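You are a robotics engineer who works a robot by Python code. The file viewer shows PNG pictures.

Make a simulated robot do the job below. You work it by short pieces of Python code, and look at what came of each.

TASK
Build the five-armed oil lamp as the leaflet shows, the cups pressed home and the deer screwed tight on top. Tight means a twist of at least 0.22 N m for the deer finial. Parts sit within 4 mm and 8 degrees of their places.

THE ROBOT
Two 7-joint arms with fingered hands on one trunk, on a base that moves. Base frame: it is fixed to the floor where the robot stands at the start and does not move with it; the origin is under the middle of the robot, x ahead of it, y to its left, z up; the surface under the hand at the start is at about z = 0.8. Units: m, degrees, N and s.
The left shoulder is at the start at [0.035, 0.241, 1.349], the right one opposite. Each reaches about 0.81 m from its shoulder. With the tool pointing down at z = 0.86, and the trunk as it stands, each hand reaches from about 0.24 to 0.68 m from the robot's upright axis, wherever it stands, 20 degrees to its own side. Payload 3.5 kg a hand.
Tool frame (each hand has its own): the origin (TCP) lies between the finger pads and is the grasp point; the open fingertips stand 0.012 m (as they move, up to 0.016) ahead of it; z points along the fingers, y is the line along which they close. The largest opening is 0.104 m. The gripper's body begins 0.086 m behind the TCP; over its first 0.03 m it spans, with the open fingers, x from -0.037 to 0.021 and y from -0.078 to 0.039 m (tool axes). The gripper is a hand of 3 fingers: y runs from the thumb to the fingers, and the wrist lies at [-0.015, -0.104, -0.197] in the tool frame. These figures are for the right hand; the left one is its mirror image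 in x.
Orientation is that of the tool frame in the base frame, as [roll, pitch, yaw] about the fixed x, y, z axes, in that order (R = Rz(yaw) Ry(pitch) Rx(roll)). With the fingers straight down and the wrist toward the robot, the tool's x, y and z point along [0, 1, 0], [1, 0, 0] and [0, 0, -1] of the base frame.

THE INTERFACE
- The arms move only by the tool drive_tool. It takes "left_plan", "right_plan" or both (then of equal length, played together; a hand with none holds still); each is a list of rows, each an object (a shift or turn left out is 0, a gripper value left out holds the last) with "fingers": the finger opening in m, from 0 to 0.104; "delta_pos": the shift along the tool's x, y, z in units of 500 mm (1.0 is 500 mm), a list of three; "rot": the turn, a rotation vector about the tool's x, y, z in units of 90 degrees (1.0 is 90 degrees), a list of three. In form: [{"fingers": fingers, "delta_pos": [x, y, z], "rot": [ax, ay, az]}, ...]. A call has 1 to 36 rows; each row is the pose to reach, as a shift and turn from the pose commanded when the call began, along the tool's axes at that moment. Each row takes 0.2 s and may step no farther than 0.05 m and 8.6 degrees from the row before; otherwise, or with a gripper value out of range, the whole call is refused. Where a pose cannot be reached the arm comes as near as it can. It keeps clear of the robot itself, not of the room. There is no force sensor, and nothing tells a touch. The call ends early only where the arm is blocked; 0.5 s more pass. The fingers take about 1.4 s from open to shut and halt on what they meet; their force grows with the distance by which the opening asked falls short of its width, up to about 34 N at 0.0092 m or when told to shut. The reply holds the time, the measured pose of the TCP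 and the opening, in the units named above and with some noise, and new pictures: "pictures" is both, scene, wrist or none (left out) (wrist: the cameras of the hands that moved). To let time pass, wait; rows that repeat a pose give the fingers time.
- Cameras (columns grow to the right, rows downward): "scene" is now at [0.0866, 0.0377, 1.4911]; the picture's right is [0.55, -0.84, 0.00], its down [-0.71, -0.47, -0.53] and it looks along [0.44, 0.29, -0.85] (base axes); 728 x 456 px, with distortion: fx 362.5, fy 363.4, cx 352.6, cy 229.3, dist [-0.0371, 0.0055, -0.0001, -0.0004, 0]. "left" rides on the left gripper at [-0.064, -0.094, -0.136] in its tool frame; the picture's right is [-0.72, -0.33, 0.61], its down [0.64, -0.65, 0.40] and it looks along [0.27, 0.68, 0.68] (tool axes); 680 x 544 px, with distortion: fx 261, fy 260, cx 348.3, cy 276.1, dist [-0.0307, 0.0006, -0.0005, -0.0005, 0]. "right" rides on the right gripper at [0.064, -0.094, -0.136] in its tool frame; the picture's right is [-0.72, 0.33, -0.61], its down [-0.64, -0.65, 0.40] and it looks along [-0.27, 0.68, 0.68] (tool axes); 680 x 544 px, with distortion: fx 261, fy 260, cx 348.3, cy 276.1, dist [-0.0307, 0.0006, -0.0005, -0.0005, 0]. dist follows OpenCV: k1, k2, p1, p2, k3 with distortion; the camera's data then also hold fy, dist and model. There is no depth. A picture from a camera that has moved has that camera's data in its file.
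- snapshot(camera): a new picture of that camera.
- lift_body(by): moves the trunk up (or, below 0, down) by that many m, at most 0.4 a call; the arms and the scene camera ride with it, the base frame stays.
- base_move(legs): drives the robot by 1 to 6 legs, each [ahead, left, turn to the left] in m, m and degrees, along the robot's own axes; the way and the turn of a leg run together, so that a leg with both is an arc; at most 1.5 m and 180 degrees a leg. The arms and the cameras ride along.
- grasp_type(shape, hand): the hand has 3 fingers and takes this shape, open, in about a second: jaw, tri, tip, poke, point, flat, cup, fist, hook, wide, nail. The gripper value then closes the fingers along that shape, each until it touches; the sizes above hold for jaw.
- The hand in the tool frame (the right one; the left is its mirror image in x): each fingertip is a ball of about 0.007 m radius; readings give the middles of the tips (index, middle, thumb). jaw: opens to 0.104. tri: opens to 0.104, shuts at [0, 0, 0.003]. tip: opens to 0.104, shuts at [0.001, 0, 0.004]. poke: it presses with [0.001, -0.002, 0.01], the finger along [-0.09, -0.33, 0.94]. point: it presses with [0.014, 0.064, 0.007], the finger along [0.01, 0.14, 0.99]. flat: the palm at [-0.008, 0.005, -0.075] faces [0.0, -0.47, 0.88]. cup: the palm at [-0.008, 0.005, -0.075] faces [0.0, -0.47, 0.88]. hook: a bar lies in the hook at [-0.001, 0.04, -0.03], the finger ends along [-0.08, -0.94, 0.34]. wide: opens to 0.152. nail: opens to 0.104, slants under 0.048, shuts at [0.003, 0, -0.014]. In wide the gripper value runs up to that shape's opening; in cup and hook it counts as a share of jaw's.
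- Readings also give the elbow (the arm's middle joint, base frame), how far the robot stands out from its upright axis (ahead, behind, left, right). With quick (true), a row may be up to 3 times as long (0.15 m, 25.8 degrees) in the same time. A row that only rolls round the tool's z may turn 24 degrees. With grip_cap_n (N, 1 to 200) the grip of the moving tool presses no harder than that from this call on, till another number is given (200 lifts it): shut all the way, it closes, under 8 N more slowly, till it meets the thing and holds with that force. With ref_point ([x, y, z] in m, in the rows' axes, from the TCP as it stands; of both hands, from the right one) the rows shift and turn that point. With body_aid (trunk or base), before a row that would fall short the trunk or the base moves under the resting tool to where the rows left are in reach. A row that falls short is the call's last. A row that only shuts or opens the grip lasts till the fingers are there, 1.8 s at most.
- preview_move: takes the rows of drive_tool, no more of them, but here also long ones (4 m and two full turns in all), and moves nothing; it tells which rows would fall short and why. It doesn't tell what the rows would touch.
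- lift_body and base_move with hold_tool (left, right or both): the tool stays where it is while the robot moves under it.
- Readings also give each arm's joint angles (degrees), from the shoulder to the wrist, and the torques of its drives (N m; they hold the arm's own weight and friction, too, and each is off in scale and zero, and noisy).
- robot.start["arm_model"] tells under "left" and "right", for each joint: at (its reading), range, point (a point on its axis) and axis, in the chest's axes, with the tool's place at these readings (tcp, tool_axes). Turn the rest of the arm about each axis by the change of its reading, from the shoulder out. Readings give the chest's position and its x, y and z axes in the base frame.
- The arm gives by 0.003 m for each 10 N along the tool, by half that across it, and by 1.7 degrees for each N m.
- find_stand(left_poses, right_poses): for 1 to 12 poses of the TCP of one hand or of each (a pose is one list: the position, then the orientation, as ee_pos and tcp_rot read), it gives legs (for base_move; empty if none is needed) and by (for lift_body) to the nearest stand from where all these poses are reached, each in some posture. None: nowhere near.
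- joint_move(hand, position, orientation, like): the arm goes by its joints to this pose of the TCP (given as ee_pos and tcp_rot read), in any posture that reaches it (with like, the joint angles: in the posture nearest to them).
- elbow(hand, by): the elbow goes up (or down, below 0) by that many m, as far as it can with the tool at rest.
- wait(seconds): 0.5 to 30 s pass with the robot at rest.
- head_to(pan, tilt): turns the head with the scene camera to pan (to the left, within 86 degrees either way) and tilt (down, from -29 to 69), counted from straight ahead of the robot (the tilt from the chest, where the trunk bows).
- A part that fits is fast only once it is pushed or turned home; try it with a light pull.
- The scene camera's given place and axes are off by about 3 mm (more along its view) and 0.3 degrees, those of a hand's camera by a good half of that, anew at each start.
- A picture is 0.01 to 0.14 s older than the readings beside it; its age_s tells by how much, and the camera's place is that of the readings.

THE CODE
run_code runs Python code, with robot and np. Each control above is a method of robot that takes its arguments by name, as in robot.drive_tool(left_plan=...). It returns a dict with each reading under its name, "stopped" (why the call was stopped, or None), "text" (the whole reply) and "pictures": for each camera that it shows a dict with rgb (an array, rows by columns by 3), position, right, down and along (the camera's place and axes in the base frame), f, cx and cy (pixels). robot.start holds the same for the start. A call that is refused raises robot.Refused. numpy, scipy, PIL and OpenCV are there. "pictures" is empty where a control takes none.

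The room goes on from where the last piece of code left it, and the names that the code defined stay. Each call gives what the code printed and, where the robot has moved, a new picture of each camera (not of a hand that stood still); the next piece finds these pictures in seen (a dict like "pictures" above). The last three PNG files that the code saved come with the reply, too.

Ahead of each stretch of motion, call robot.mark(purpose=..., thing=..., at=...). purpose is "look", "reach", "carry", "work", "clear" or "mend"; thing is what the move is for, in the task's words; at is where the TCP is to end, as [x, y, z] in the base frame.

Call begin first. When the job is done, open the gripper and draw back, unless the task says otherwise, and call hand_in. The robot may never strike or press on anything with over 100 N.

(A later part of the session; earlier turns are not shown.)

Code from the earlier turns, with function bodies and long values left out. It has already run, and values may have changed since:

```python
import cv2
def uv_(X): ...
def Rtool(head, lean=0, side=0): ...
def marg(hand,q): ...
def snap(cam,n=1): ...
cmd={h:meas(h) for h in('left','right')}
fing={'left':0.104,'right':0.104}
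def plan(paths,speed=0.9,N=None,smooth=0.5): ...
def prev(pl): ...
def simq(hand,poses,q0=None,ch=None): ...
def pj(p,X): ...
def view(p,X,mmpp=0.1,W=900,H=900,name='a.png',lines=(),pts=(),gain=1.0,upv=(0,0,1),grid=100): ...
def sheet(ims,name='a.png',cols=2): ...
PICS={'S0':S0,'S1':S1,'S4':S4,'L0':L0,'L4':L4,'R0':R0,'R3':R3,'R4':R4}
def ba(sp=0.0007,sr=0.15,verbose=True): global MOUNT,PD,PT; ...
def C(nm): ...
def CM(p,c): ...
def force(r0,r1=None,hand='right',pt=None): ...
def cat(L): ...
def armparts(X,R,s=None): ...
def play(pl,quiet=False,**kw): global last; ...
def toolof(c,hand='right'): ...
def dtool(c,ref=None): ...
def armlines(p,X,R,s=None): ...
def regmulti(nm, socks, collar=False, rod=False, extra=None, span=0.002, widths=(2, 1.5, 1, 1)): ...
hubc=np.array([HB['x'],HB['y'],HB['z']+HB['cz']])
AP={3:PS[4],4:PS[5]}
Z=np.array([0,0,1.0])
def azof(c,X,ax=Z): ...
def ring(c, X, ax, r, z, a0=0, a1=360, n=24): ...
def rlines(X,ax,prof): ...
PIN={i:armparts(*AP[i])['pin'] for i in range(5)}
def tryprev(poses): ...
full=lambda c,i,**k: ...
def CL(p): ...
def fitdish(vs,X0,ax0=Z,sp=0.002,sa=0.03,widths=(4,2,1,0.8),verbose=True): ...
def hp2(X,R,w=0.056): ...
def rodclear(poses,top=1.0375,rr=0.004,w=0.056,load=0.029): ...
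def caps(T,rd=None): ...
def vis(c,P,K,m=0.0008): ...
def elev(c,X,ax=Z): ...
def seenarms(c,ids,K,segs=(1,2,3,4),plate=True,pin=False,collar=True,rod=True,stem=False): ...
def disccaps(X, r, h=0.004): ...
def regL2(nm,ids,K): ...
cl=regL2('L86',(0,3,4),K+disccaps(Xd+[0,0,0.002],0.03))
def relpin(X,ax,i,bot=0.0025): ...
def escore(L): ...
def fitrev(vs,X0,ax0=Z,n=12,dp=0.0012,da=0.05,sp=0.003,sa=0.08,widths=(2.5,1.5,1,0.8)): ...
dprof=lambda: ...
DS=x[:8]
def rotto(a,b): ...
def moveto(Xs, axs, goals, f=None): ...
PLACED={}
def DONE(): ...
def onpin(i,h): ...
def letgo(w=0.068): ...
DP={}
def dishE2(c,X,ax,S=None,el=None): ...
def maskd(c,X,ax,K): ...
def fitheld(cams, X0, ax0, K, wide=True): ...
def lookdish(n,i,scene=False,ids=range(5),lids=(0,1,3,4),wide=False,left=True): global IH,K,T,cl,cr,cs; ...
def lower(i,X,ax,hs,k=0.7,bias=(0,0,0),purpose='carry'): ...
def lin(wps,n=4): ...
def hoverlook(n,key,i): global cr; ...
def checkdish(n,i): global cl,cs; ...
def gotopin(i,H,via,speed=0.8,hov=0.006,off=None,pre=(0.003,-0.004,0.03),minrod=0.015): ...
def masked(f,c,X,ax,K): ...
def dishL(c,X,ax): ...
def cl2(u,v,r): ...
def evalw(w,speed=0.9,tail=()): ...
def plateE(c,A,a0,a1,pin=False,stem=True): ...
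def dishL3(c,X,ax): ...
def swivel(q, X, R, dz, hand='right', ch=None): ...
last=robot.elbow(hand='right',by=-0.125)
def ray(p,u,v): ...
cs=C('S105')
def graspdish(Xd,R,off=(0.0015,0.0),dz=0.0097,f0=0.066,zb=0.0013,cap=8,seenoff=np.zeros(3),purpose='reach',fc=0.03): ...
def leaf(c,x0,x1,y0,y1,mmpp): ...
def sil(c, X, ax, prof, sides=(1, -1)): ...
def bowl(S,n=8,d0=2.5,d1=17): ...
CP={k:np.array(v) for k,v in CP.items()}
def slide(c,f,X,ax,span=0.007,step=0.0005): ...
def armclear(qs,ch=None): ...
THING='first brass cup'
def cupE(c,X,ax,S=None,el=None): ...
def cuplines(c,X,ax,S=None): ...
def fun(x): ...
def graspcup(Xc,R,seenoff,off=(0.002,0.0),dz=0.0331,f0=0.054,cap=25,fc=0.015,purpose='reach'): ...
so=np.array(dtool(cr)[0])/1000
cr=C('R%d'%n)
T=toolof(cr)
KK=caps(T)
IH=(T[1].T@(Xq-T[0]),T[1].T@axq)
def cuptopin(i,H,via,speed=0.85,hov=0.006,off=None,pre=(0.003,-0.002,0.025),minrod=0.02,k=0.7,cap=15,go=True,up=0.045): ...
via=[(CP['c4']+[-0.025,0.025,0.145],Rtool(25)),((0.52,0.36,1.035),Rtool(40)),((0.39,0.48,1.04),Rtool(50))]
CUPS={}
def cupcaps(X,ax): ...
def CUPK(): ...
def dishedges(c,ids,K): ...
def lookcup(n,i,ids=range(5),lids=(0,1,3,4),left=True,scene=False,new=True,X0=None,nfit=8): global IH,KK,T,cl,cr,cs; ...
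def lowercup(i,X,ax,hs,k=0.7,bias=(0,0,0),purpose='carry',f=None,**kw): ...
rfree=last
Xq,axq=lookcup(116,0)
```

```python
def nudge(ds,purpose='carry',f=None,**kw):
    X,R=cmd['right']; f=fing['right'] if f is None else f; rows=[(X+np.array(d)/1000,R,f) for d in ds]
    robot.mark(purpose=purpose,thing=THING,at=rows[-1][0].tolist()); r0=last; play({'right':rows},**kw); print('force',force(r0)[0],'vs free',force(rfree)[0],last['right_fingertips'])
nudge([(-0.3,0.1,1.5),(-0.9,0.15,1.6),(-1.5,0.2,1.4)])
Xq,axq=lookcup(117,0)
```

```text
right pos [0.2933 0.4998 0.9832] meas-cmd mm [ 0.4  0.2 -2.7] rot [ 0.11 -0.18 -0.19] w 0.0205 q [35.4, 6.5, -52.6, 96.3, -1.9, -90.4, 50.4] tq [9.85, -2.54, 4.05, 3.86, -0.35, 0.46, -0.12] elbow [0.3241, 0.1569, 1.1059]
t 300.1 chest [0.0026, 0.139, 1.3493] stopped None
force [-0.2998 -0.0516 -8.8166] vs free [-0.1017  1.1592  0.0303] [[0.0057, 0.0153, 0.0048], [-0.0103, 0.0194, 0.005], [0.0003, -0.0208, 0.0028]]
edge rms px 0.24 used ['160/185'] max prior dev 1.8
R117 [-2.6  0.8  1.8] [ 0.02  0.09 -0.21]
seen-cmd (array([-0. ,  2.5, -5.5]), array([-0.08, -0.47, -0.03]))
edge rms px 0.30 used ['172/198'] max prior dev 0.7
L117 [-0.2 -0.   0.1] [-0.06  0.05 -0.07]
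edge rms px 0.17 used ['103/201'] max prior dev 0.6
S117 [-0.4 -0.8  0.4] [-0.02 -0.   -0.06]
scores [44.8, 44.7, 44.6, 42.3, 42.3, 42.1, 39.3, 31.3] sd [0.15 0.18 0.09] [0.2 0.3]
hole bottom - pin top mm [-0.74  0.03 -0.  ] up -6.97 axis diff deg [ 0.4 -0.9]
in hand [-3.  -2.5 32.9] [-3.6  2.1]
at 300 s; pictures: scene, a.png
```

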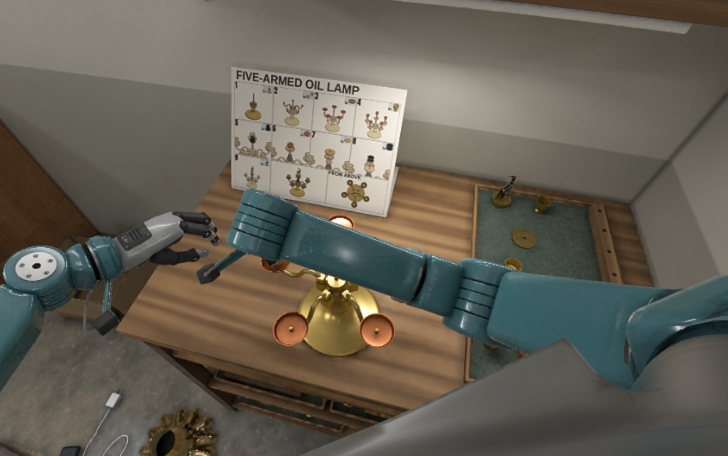

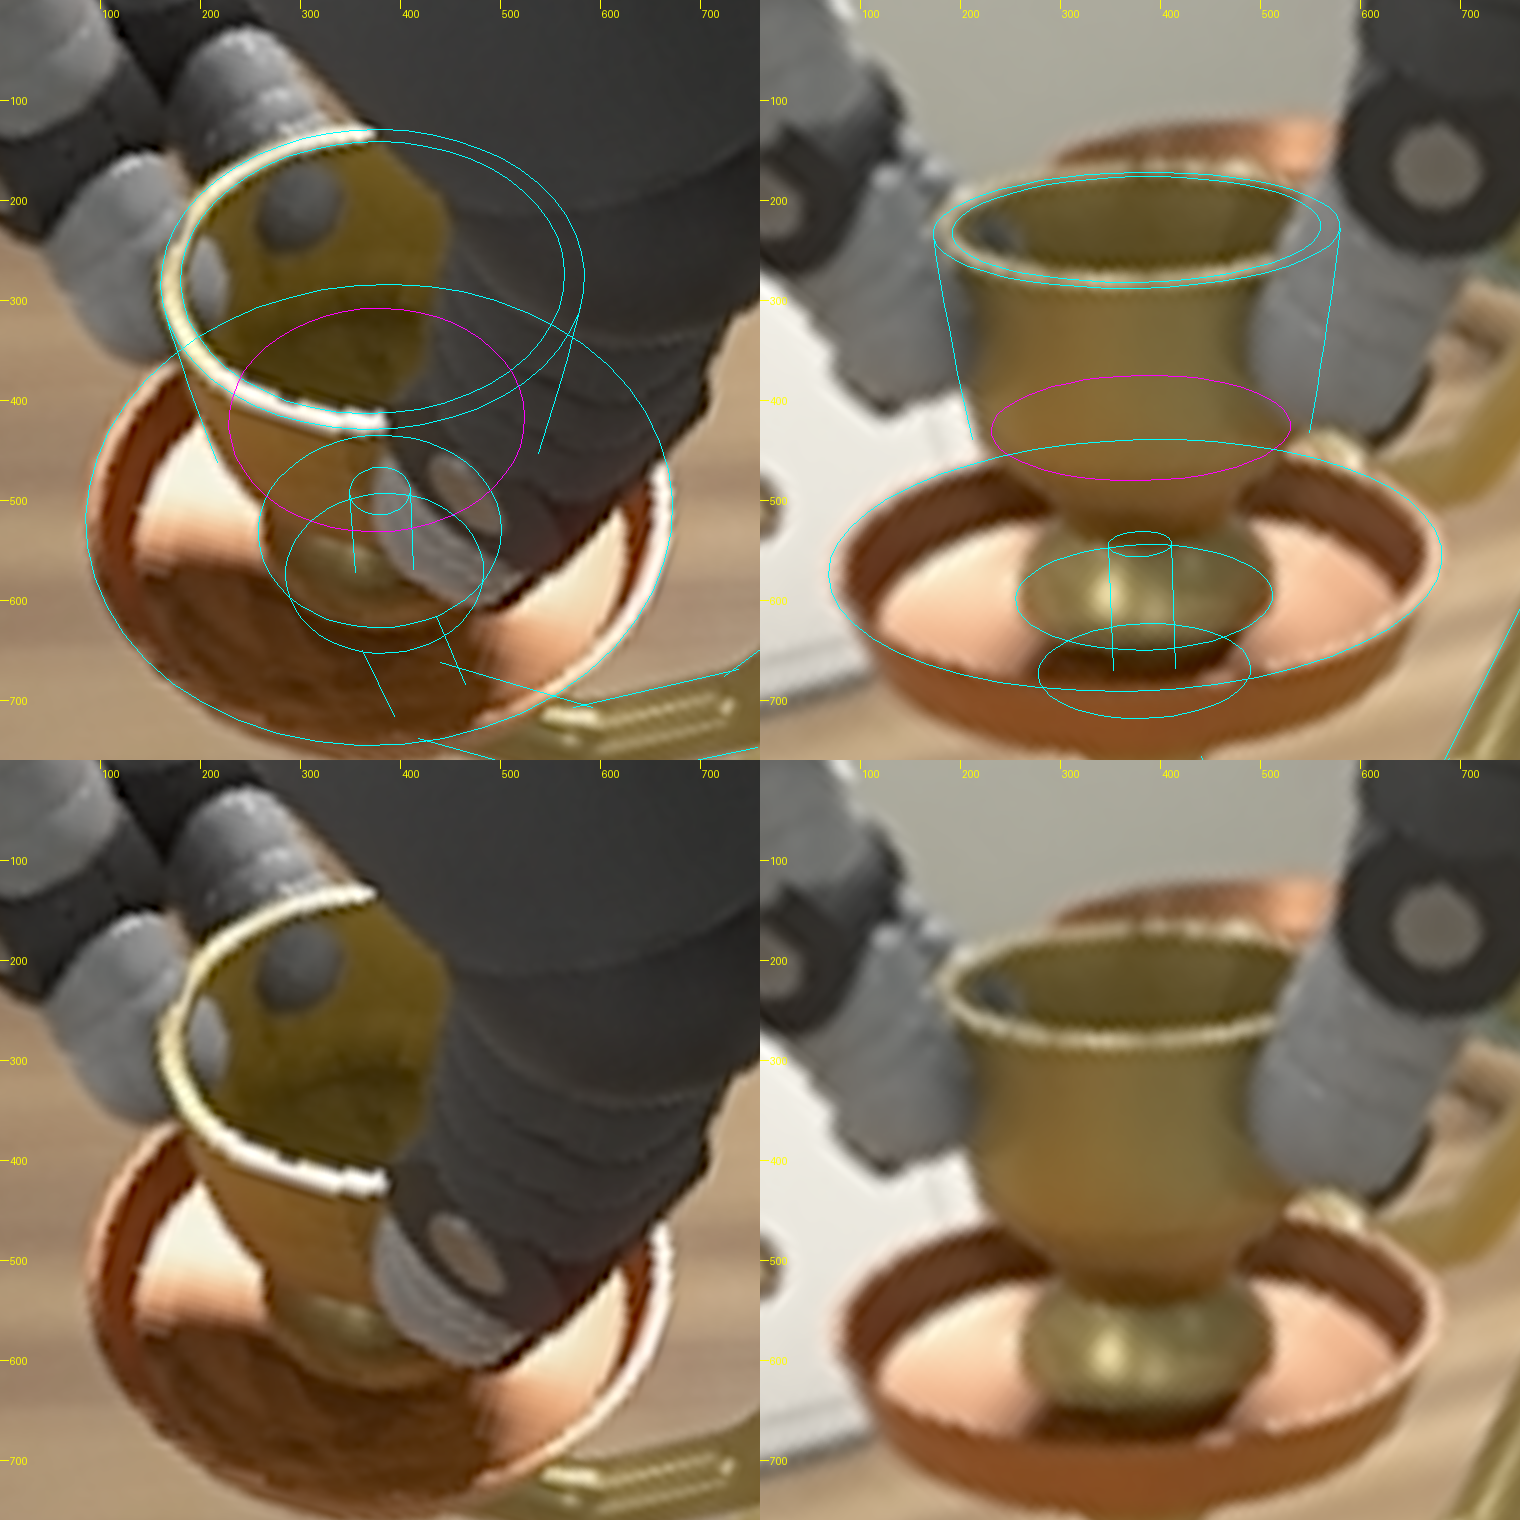

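```python
rfree=last
nudge([(0.3,0,-2),(0.4,0,-4),(0.3,-0.1,-6),(0.2,-0.3,-8)],purpose='work',f=0.008,grip_cap_n=30)
Xq,axq=lookcup(118,0)
```

```text
right pos [0.2922 0.5015 0.9776] meas-cmd mm [-0.9  2.2 -0.3] rot [ 0.27 -0.29 -0.08] w 0.019 q [35.0, 6.3, -52.9, 95.6, -2.4, -89.3, 50.7] tq [7.51, -0.98, 3.08, 1.97, 0.05, -0.36, -0.2] elbow [0.3194, 0.1526, 1.1023]
t 301.4 chest [0.0023, 0.139, 1.3493] stopped None
force [-0.6135  2.1797  4.8865] vs free [-0.6135  2.1797  4.8865] [[0.0049, 0.015, 0.0035], [-0.0103, 0.0194, 0.005], [-0.0002, -0.0187, 0.0038]]
edge rms px 0.30 used ['155/183'] max prior dev 1.5
R118 [-1.6  0.   2.2] [ 0.02  0.01 -0.04]
seen-cmd (array([-1.7,  3.9, -2.6]), array([ 0.26, -0.41,  0.04]))
edge rms px 0.31 used ['169/196'] max prior dev 0.9
L118 [-0.3 -0.2  0.5] [-0.01  0.09  0.04]
edge rms px 0.16 used ['94/201'] max prior dev 0.4
S118 [-0.4 -0.6  0.4] [0.   0.01 0.01]
scores [37.9, 37.8, 36.9, 35.4, 34.7, 30.7, 29.2, 21.9] sd [0.2 0.2 0.1] [0.2 0.4]
hole bottom - pin top mm [-1.14  0.41 -0.02] up -10.80 axis diff deg [-0.1  0.1]
in hand [-4.5 -2.7 31.7] [-2.3  2.9]
at 301 s; pictures: scene, right, a.png
```

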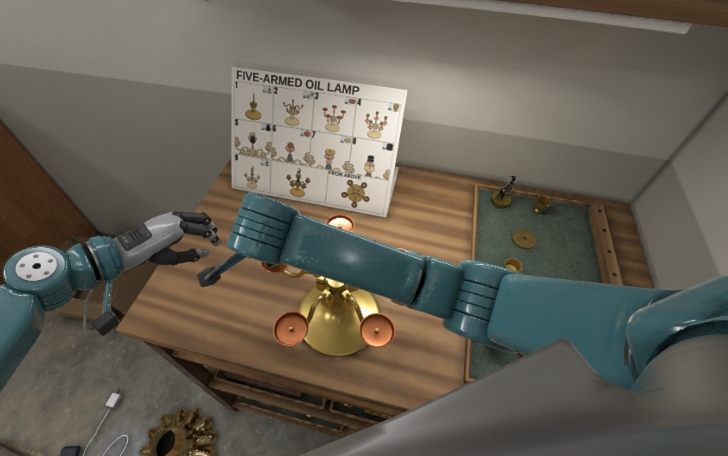

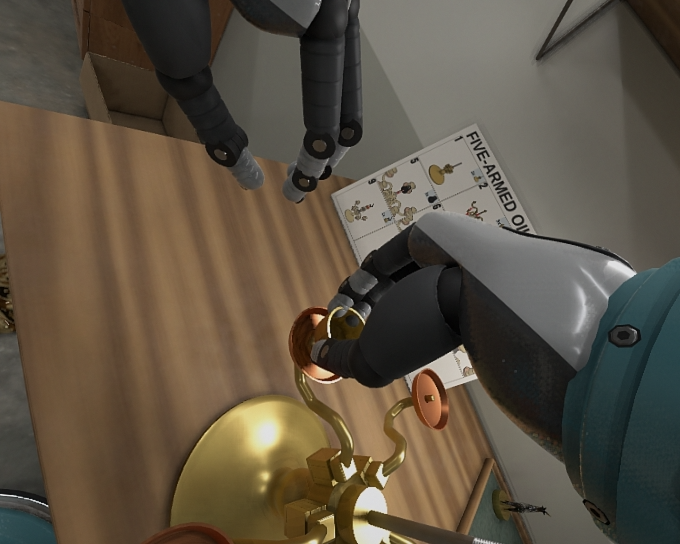

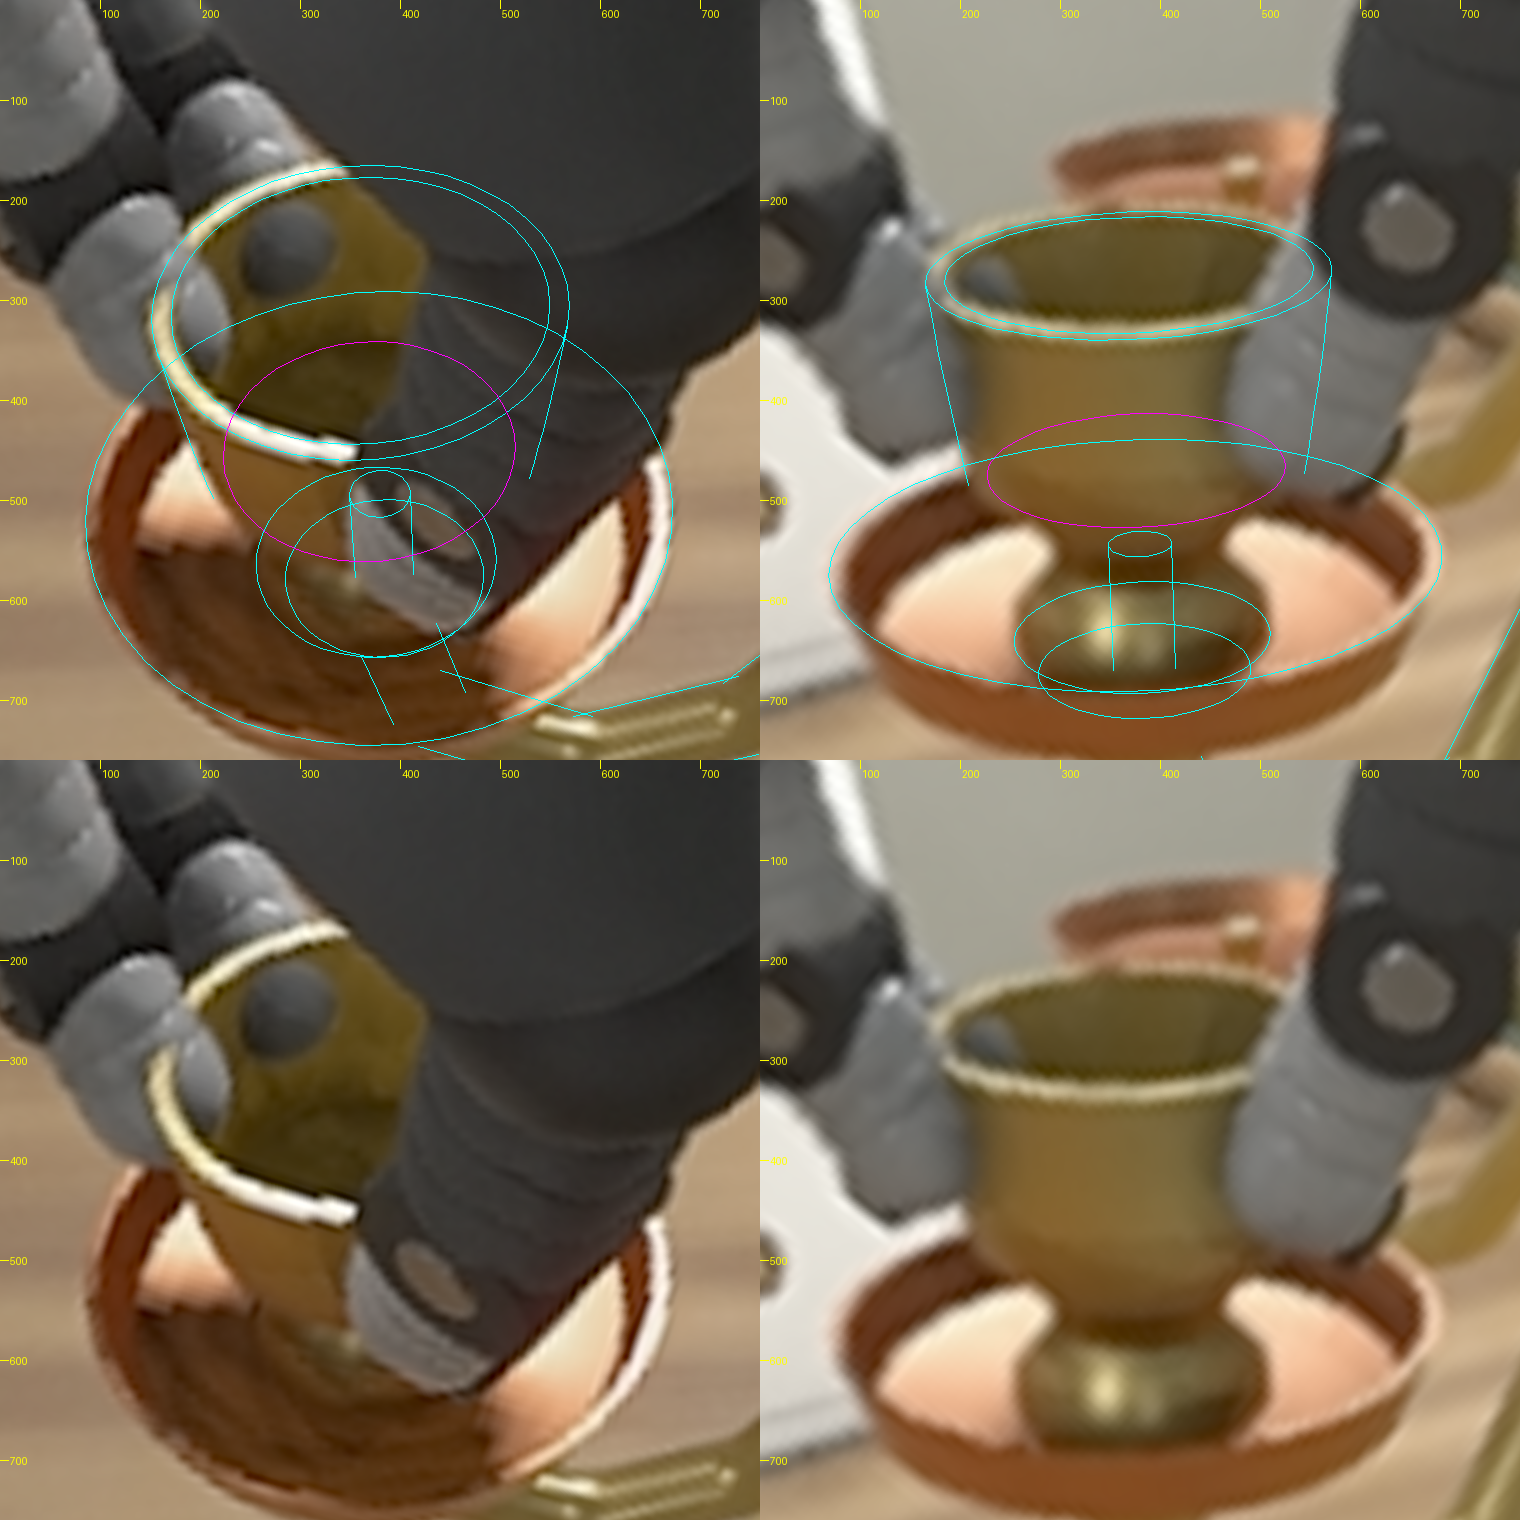

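```python
nudge([(0.2,-0.3,-2),(0.3,-0.6,-4),(0.4,-0.8,-5)],purpose='work')
Xq,axq=lookcup(119,0)
```

```text
right pos [0.2907 0.5004 0.9761] meas-cmd mm [-2.8  1.9  3.2] rot [ 0.52 -0.46  0.04] w 0.0188 q [34.8, 6.4, -53.0, 95.6, -2.6, -88.8, 50.8] tq [4.36, 0.56, 2.29, 0.33, 0.34, -1.02, -0.25] elbow [0.3196, 0.1536, 1.1016]
t 302.2 chest [0.0021, 0.139, 1.3494] stopped None
force [-0.867   1.2264  5.0327] vs free [-1.4832  3.3954  9.9045] [[0.0042, 0.0148, 0.0028], [-0.0103, 0.0194, 0.005], [-0.0002, -0.0187, 0.0038]]
edge rms px 0.28 used ['150/181'] max prior dev 1.2
R119 [-1.6  0.1  1.7] [ 0.07  0.   -0.05]
seen-cmd (array([-1.7,  5. ,  1. ]), array([ 0.54, -0.37,  0.06]))
edge rms px 0.34 used ['167/195'] max prior dev 1.0
L119 [-0.3 -0.3  0.7] [0.01 0.1  0.08]
edge rms px 0.14 used ['93/201'] max prior dev 0.3
S119 [-0.4 -0.5  0.3] [0.02 0.01 0.02]
scores [39.5, 39.5, 39.4, 39.4, 38.2, 36.5, 34.6, 31.9] sd [0.2 0.2 0.1] [0.2 0.4]
hole bottom - pin top mm [-0.35  0.28 -0.01] up -11.51 axis diff deg [-0.7  0.8]
in hand [-5.3 -2.9 31.1] [-1.2  3.4]
at 302 s; pictures: scene, a.png
```

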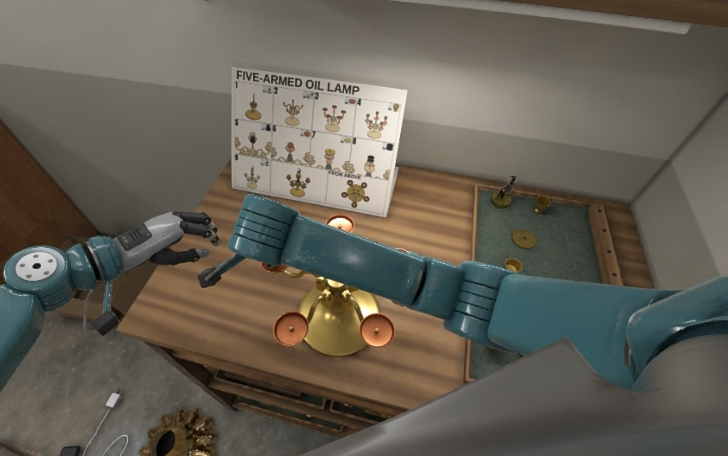

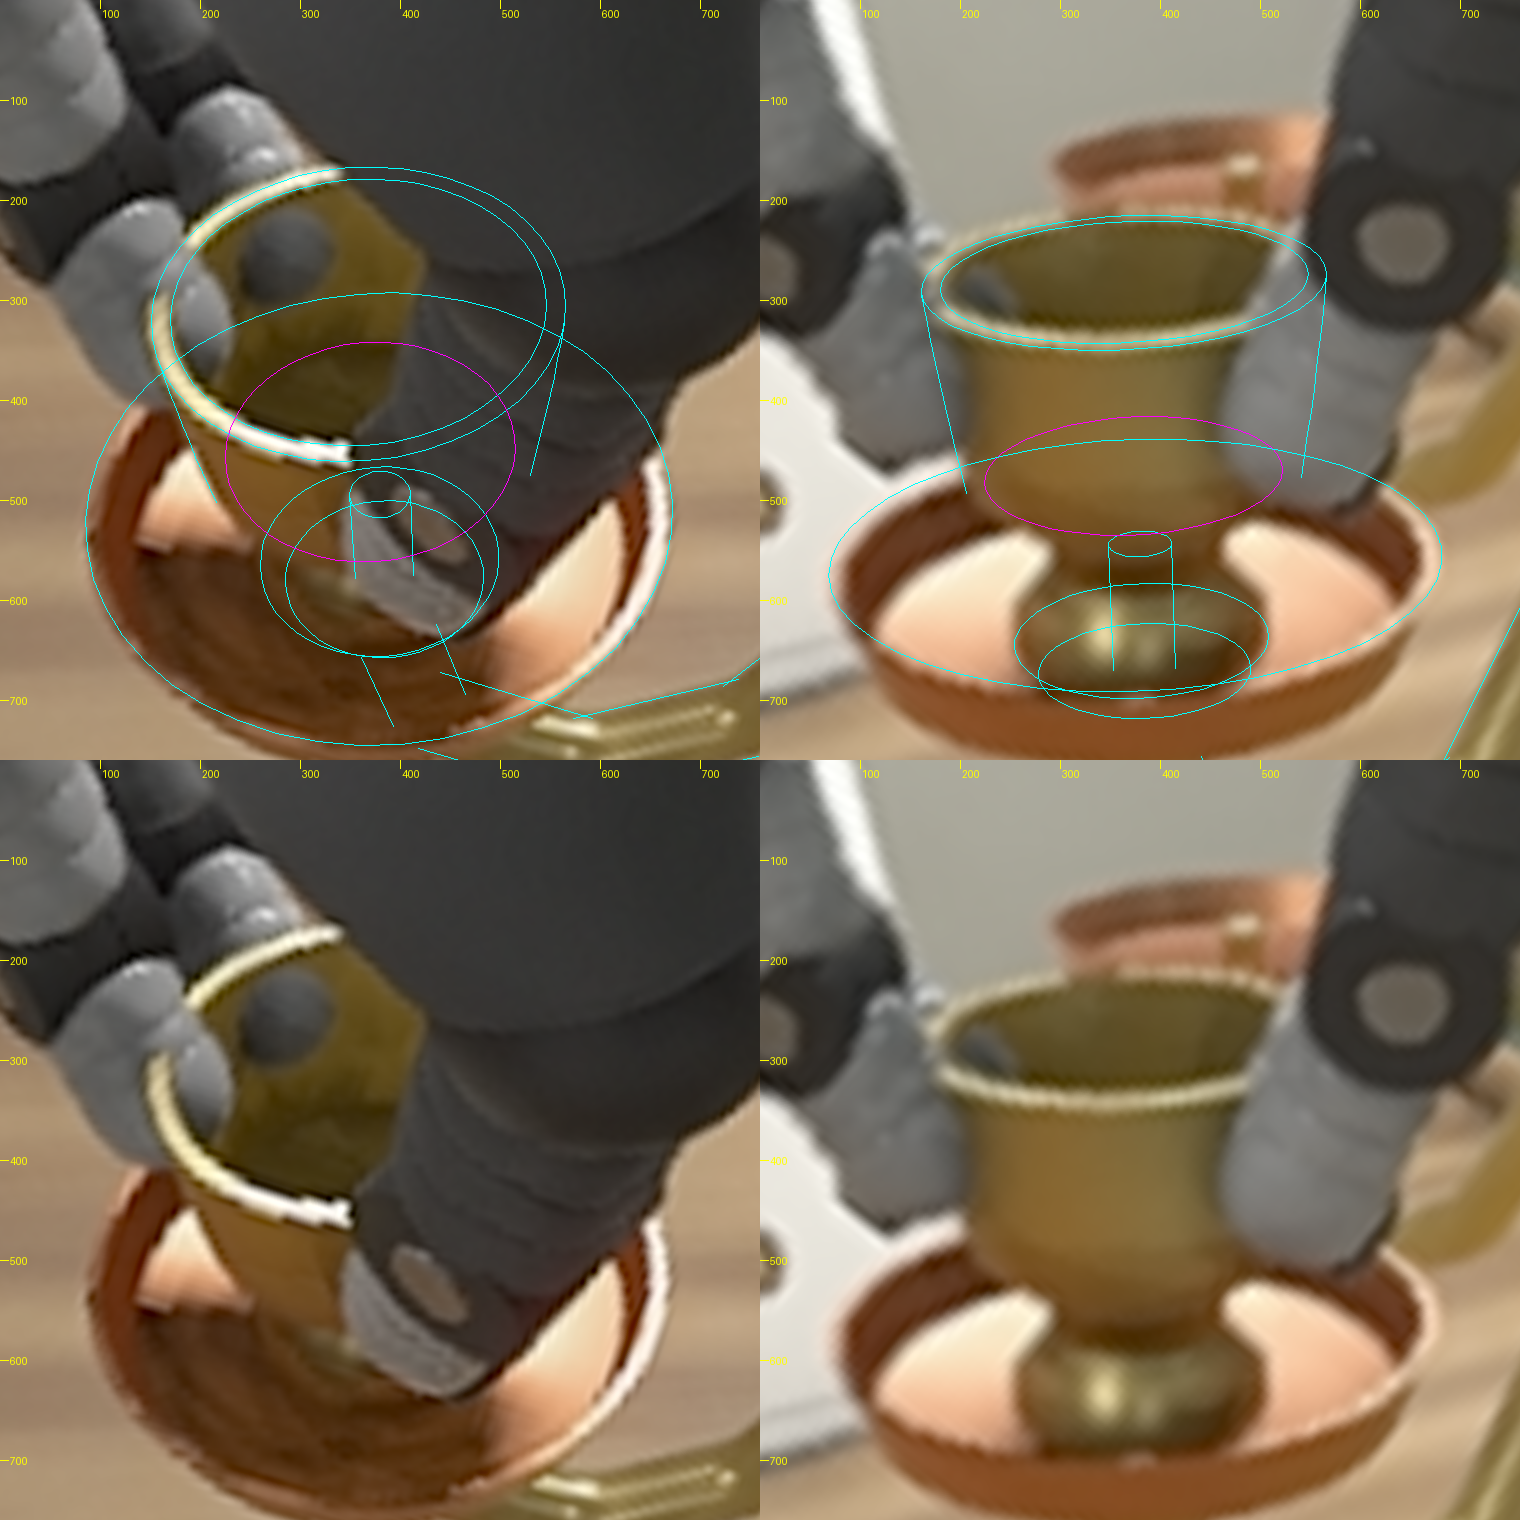

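```python
def shiftof(pa,pb,X,mm=12,mmpp=0.1,H=None):
    ca,cb=CL(pa),CL(pb); N=int(2*mm/mmpp); M=N if H is None else int(2*H/mmpp)
    a=view(ca,X,mmpp,N,M,None,grid=0)['rgb'].astype(np.float32); b=view(cb,X,mmpp,N+160,M+160,None,grid=0)['rgb'].astype(np.float32)
    r=cv2.matchTemplate(b,a,cv2.TM_CCOEFF_NORMED); _,mx,_,loc=cv2.minMaxLoc(r); return (round((loc[0]-80)*mmpp,1),round(-(loc[1]-80)*mmpp,1),round(mx,2))
def lampshift(na,nb,i,cupX):
    pa,pb=PICS['L%d'%na],PICS['L%d'%nb]; c=CL(pa); fr=azof(c,DP[i][0],Z)
    print(na,'->',nb,'rod',shiftof(pa,pb,PT['rod'],8),'hub',shiftof(pa,pb,hubc-[0,0,0.015],16),'dish front',shiftof(pa,pb,DP[i][0]+fr*0.027+[0,0,0.001],24,H=4.5),'cup rim',shiftof(pa,pb,cupX+fr*0.017+[0,0,0.0375],8,H=4),'pin3',shiftof(pa,pb,PIN[3],25,H=10),'wall',shiftof(pa,pb,PT['disc'],40,0.2))
for a,b in((117,118),(118,119),(114,119)): lampshift(a,b,0,Xq)
im=view(CL(PICS['L119']),hubc,0.35,1100,900,None,gain=1.3)['im']; sheet([im],'a.png',1)
```

```text
117 -> 118 rod (-0.1, 0.0, 0.99) hub (-0.1, 0.1, 1.0) dish front (-0.2, -0.5, 0.99) cup rim (-1.6, -4.5, 0.95) pin3 (0.0, 0.1, 1.0) wall (-0.2, 0.2, 1.0)
118 -> 119 rod (0.0, 0.0, 1.0) hub (0.0, 0.0, 1.0) dish front (-0.2, -0.6, 0.99) cup rim (-0.4, -0.8, 0.98) pin3 (0.0, 0.0, 1.0) wall (0.0, 0.0, 1.0)
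114 -> 119 rod (-0.1, 0.0, 0.99) hub (-0.1, 0.1, 1.0) dish front (-0.3, -1.4, 0.97) cup rim (-2.7, -8.0, 0.68) pin3 (0.0, 0.0, 1.0) wall (0.0, 0.0, 1.0)
at 302 s; pictures: a.png
```

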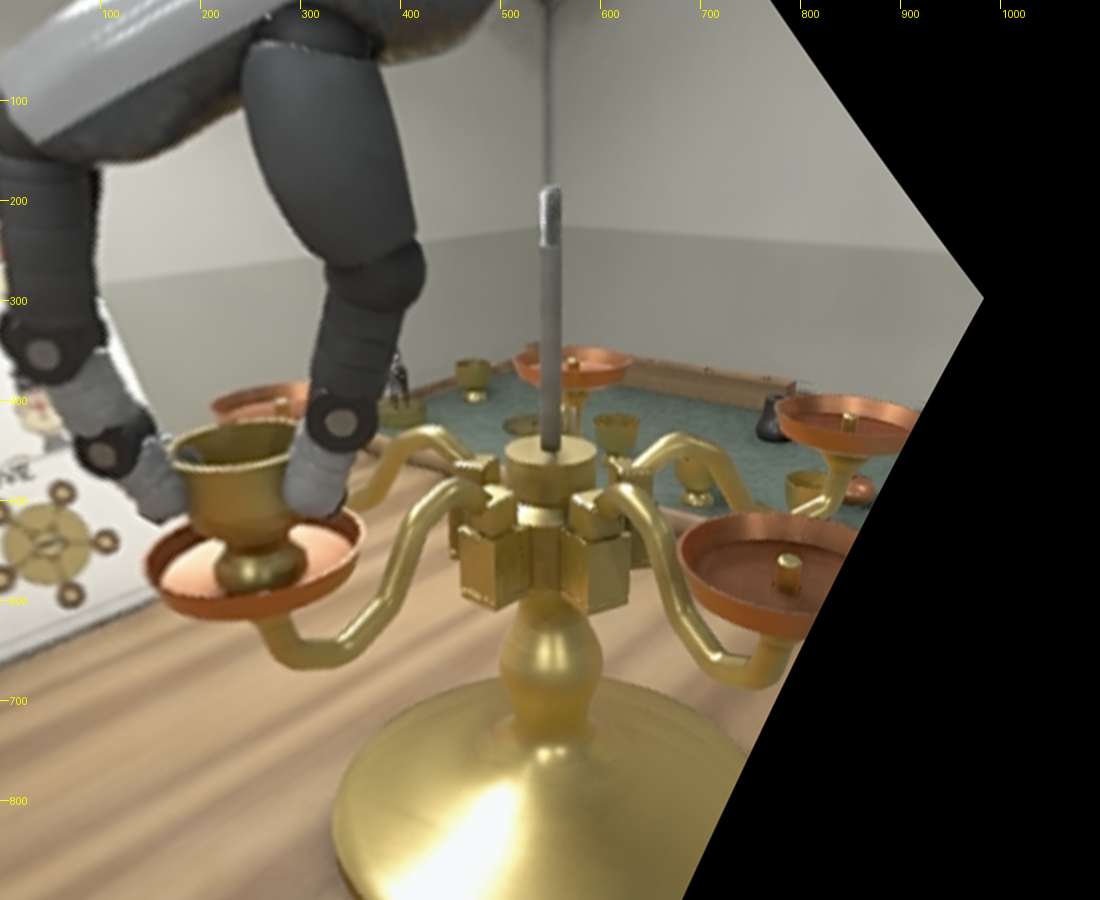

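```python
nudge([(0.1,-0.2,-2),(0.1,-0.3,-3),(0,0,1),(-0.3,0.5,6),(-0.6,1.0,9.5),(-0.6,1.1,11)],purpose='work')
Xq,axq=lookcup(120,0); lampshift(117,120,0,Xq); lampshift(119,120,0,Xq)
```

```text
right pos [0.291  0.4985 0.9817] meas-cmd mm [-1.9 -1.1 -2.2] rot [ 0.13 -0.32 -0.09] w 0.0175 q [35.0, 6.3, -52.5, 96.3, -2.3, -90.2, 50.3] tq [10.71, -2.7, 4.44, 4.36, -0.36, 0.38, -0.16] elbow [0.3227, 0.1563, 1.102]
t 303.8 chest [0.0026, 0.1389, 1.3493] stopped None
force [  1.8469  -2.0671 -12.1848] vs free [ 0.3827  1.3309 -2.1559] [[0.0053, 0.0139, 0.0043], [-0.0118, 0.0178, 0.0052], [-0.0001, -0.0206, 0.0026]]
edge rms px 0.30 used ['159/191'] max prior dev 1.3
R120 [-1.2 -0.9  1.5] [-0.15 -0.03 -0.06]
seen-cmd (array([-1.4,  2.6, -4.1]), array([-0.03, -0.28, -0.16]))
edge rms px 0.32 used ['170/196'] max prior dev 2.0
L120 [-0.7  0.9 -1.3] [-0.07  0.01 -0.2 ]
edge rms px 0.18 used ['102/201'] max prior dev 0.5
S120 [-0.5 -0.7  0.6] [-0.01  0.01 -0.01]
scores [33.3, 33.0, 32.7, 30.5, 30.3, 29.5, 26.5, 26.1] sd [0.19 0.23 0.11] [0.2 0.4]
hole bottom - pin top mm [-1.22 -0.8   0.02] up -6.59 axis diff deg [ 0.7 -0.4]
in hand [-4.4 -2.7 32. ] [-3.4  2.7]
117 -> 120 rod (0.0, 0.0, 0.99) hub (0.0, -0.1, 0.99) dish front (0.9, 2.2, 0.93) cup rim (0.3, -0.7, 0.97) pin3 (0.0, 0.0, 1.0) wall (0.0, -0.2, 1.0)
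119 -> 120 rod (0.1, 0.0, 0.98) hub (0.2, -0.2, 0.99) dish front (1.5, 3.6, 0.89) cup rim (2.0, 4.0, 0.74) pin3 (0.0, -0.1, 1.0) wall (0.2, -0.4, 0.99)
at 304 s; pictures: scene, right, a.png
```

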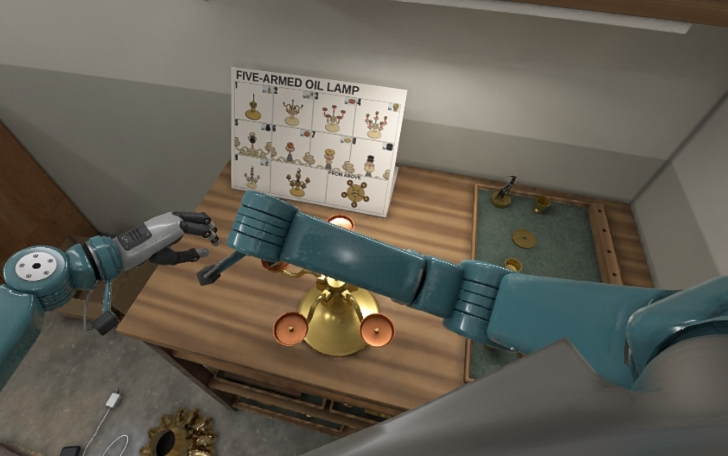

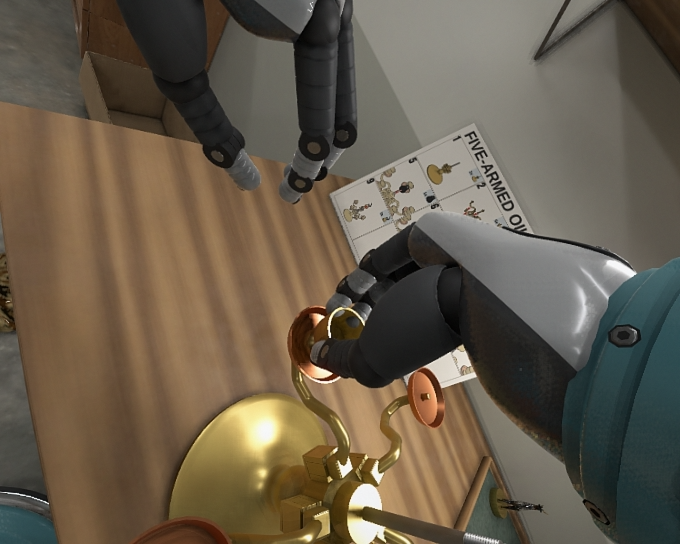

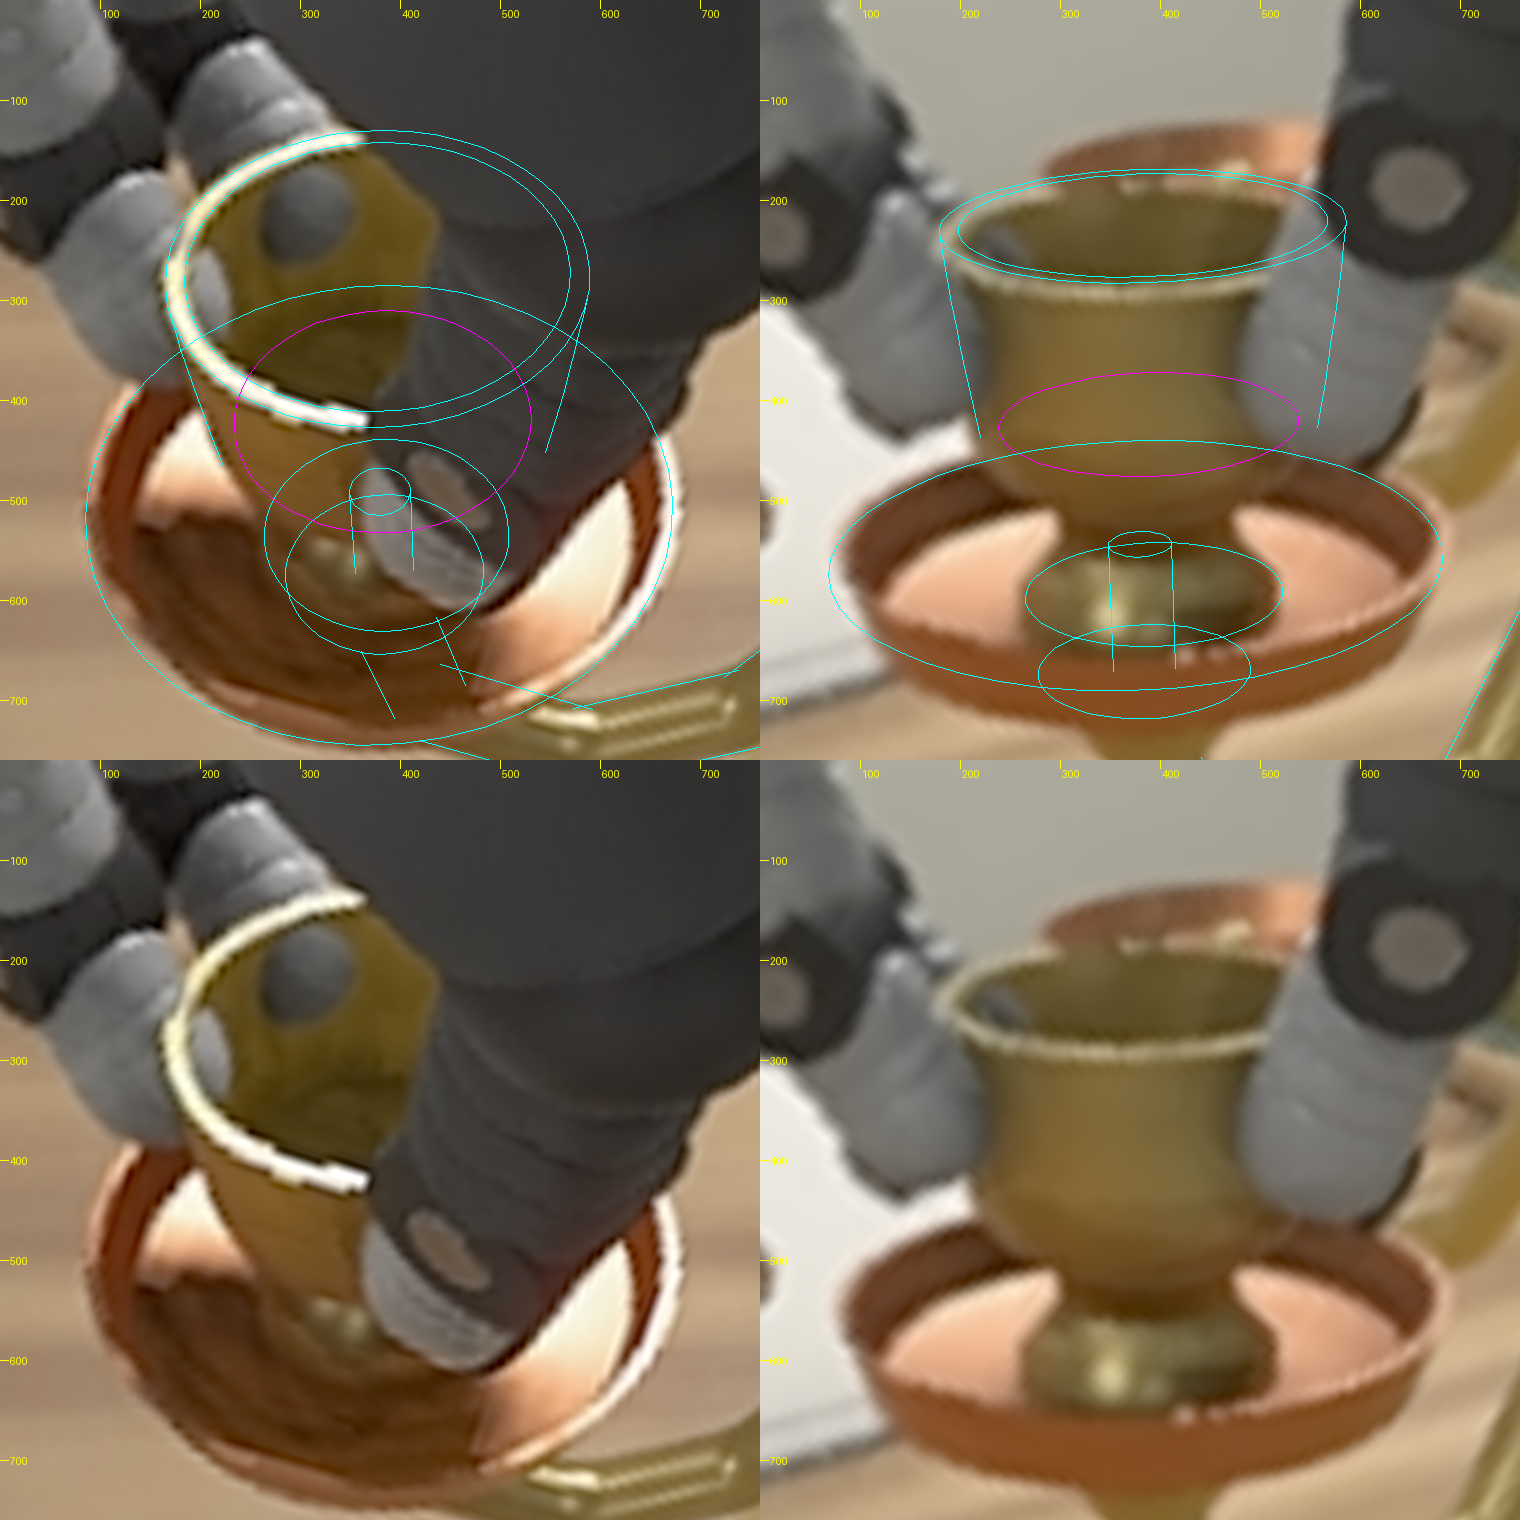

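```python
def release(dz=-0.0025,w=0.054):
    X,R=cmd['right']; robot.mark(purpose='clear',thing=THING,at=(X+[0,0,0.05]).tolist())
    play({'right':[(X+[0,0,dz],R,fing['right']),(X+[0,0,dz],R,w)]},quiet=True); print('width',last['right_width'])
def tocup(key,H,via,go=True,up=0.05,speed=0.9):
    X,R=cmd['right']; Xh=CP[key]+[0,0,0.072]; Rh=Rtool(H)
    w=[(X+[0,0,up],R,0.054)]+[(np.array(a),b,0.054) for a,b in via]+[(Xh+[-0.012,0.012,0.05],Rh,0.054),(Xh,Rh,0.054)]
    pl=plan({'right':w},speed=speed); r=prev(pl); rc=rodclear(pl['right'],load=0); qq=simq('right',pl['right'])
    print('rod clear %.3f'%rc,'cups clear %.3f'%cupclear(pl['right'][3:],None),'end',qq[-1][0].round(0),uv_(qq[-1][2]),'marg',min(marg('right',q[0]) for q in qq)); assert 'every row' in r['text'] and rc>0.02
    if go: robot.mark(purpose='reach',thing=THING,at=Xh.tolist()); play(pl)
    return pl
def cupclear(poses,load=(0.035,0.013),w=0.056,skip=()):
    m=1
    for X,R,f in poses:
        pts=hp2(X,R,w)+([(X+R@np.array([0,0,load[0]-load[1]]),load[1]+0.003),(X,0.018)] if load else [])
        for i in range(5):
            if i in skip: continue
            top=PIN[i][2]+(0.028 if i in CUPS else 0.0); rr=0.018 if i in CUPS else 0.028
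            for p,r in pts:
                d=np.hypot(max(np.linalg.norm(p[:2]-PIN[i][:2])-rr,0),max(p[2]-top,0,0.93-p[2])); m=min(m,d-r)
    return m
CUPS[0]=(PIN[0]-armparts(*AP[0])['ax']*0.0102,armparts(*AP[0])['ax'])
via=[((0.39,0.46,1.04),Rtool(50)),((0.50,0.32,1.02),Rtool(40))]
pl=tocup('c3',28,via,go=False); print(np.array([p[0] for p in pl['right']]).round(3))
```

```text
16 rows; every row is in reach
right fingertips at the last pose, as now bent (base frame): [[0.611, 0.133, 0.874], [0.623, 0.118, 0.873], [0.584, 0.111, 0.875]]
rod clear 0.045 cups clear 0.060 end [-23.  52.   3. 102.  22. -46.  48.] [ 0.3005 -0.2771  1.1684] marg 17.57544015651257
[[0.293 0.499 0.995]
 [0.3   0.497 1.021]
 [0.335 0.482 1.036]
 [0.374 0.464 1.038]
 [0.407 0.437 1.037]
 [0.434 0.404 1.032]
 [0.46  0.371 1.027]
 [0.486 0.337 1.022]
 [0.508 0.302 1.011]
 [0.526 0.267 0.995]
 [0.543 0.231 0.978]
 [0.56  0.196 0.961]
 [0.577 0.161 0.943]
 [0.593 0.133 0.916]
 [0.6   0.123 0.891]
 [0.603 0.121 0.88 ]]
at 304 s; pictures: scene
```

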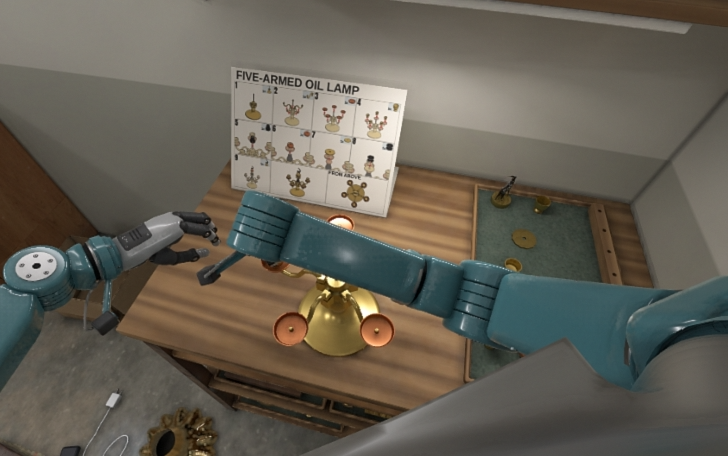

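```python
release(); THING='second brass cup'
pl=tocup('c3',28,via)
def hovercup(n,key,chk=None):
    global cr,cl,cs,so
    PICS['R%d'%n]=snap('right',6); PICS['L%d'%n]=snap('left',6); PICS['S%d'%n]=snap('scene',6)
    cr=C('R%d'%n); KK=caps(toolof(cr)); so=np.array(dtool(cr)[0])/1000; X0=CP[key]; el=elev(cr,X0+[0,0,0.03])
    f=masked(lambda c,X,ax:cupE(c,X,ax,el=el),cr,X0,Z,KK); X1=slide(cr,f,X0,Z,span=0.004); X1=cr['position']+(X1-cr['position'])*(X0[2]-cr['position'][2])/(X1[2]-cr['position'][2])
    Xc,axc=fitrev([(cr,f)],X1,n=6,dp=0.0006,da=0,sp=0.0012,sa=0.003); print(Xc,(Xc-X0)*1000,dtool(cr))
    ims=[view(cr,Xc+[0,0,0.02],0.12,760,760,None,gain=1.4,lines=cuplines(cr,Xc,axc))['im']]
    if chk is not None: ims+=checkcup(n,chk)
    sheet(ims,'a.png',3); return Xc
def checkcup(n,i):
    global cl,cs
    X,ax=CUPS[i]; K2=DONE()+CUPK()
    cl=regL2('L%d'%n,(0,1,3,4),K2); cs=regmulti('S%d'%n,(),extra=seenarms(CM(PICS['S%d'%n],'S'),range(5),K2,rod=False),span=0.0015)
    K3=[k for j,v in PLACED.items() if j!=i for k in v]+[k for j,v in CUPS.items() if j!=i for k in cupcaps(*v)]+[(hubc,PT['rod'],0.004)]
    X,ax=fitrev([(c,masked(lambda c,X,ax,el=elev(c,X+ax*0.03,ax):cupE(c,X,ax,el=el),c,X,ax,K3)) for c in(cl,cs)],X,ax,n=6,dp=0.0008,da=0.02); relpin(X,ax,i,0); CUPS[i]=(X,ax)
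    return [view(c,PIN[i]+[0,0,0.01],0.1,760,760,None,gain=1.3,lines=armlines(c,*AP[i])+cuplines(c,X,ax)+rlines(*DP[i],[(DS[3],DS[4])]))['im'] for c in(cl,cs)]
Xc=hovercup(121,'c3',0); lampshift(114,121,0,CUPS[0][0])
```

```text
width 0.0535
16 rows; every row is in reach
right fingertips at the last pose, as now bent (base frame): [[0.629, 0.142, 0.874], [0.637, 0.127, 0.874], [0.571, 0.104, 0.875]]
rod clear 0.045 cups clear 0.060 end [-23.  52.   3. 102.  22. -46.  48.] [ 0.301  -0.2774  1.169 ] marg 17.806558695351598
right pos [0.6024 0.1197 0.8781] meas-cmd mm [-0.6 -1.  -2.4] rot [0.04 0.14 0.  ] w 0.0535 q [-22.5, 54.9, 0.0, 100.9, 21.1, -44.6, 52.9] tq [2.92, 9.14, 6.06, 2.61, -0.29, 0.59, -0.06] elbow [0.3852, -0.1642, 1.1807]
t 309.2 chest [0.0021, 0.1377, 1.3502] stopped None
scores [31.7, 31.7, 31.7, 31.7, 31.7, 31.7] sd [0.3  0.1  0.45] [0.1 0.2]
[0.6047 0.1232 0.8093] [1.698  2.4846 0.8267] (array([ 0.9,  0.8, -2.9]), array([ 0.04, -0.06, -0.09]))
edge rms px 0.30 used ['177/204'] max prior dev 0.8
L121 [ 0.1 -0.   0.2] [-0.04  0.05 -0.08]
edge rms px 0.29 used ['180/201'] max prior dev 0.7
S121 [-1.  -0.8  0.3] [-0.03  0.08  0.06]
scores [41.3, 39.9, 39.9, 39.9, 39.8, 39.8] sd [0.19 0.16 0.08] [0.3 0.3]
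hole bottom - pin top mm [ 0.14  0.13 -0.  ] up -10.80 axis diff deg [ 0.1 -0.2]
114 -> 121 rod (-0.1, -0.3, 0.96) hub (0.0, 0.0, 0.99) dish front (-0.1, -0.1, 1.0) cup rim (0.6, -7.7, 0.61) pin3 (0.0, 0.0, 0.99) wall (-0.2, -0.2, 0.99)
at 309 s; pictures: scene, right
```

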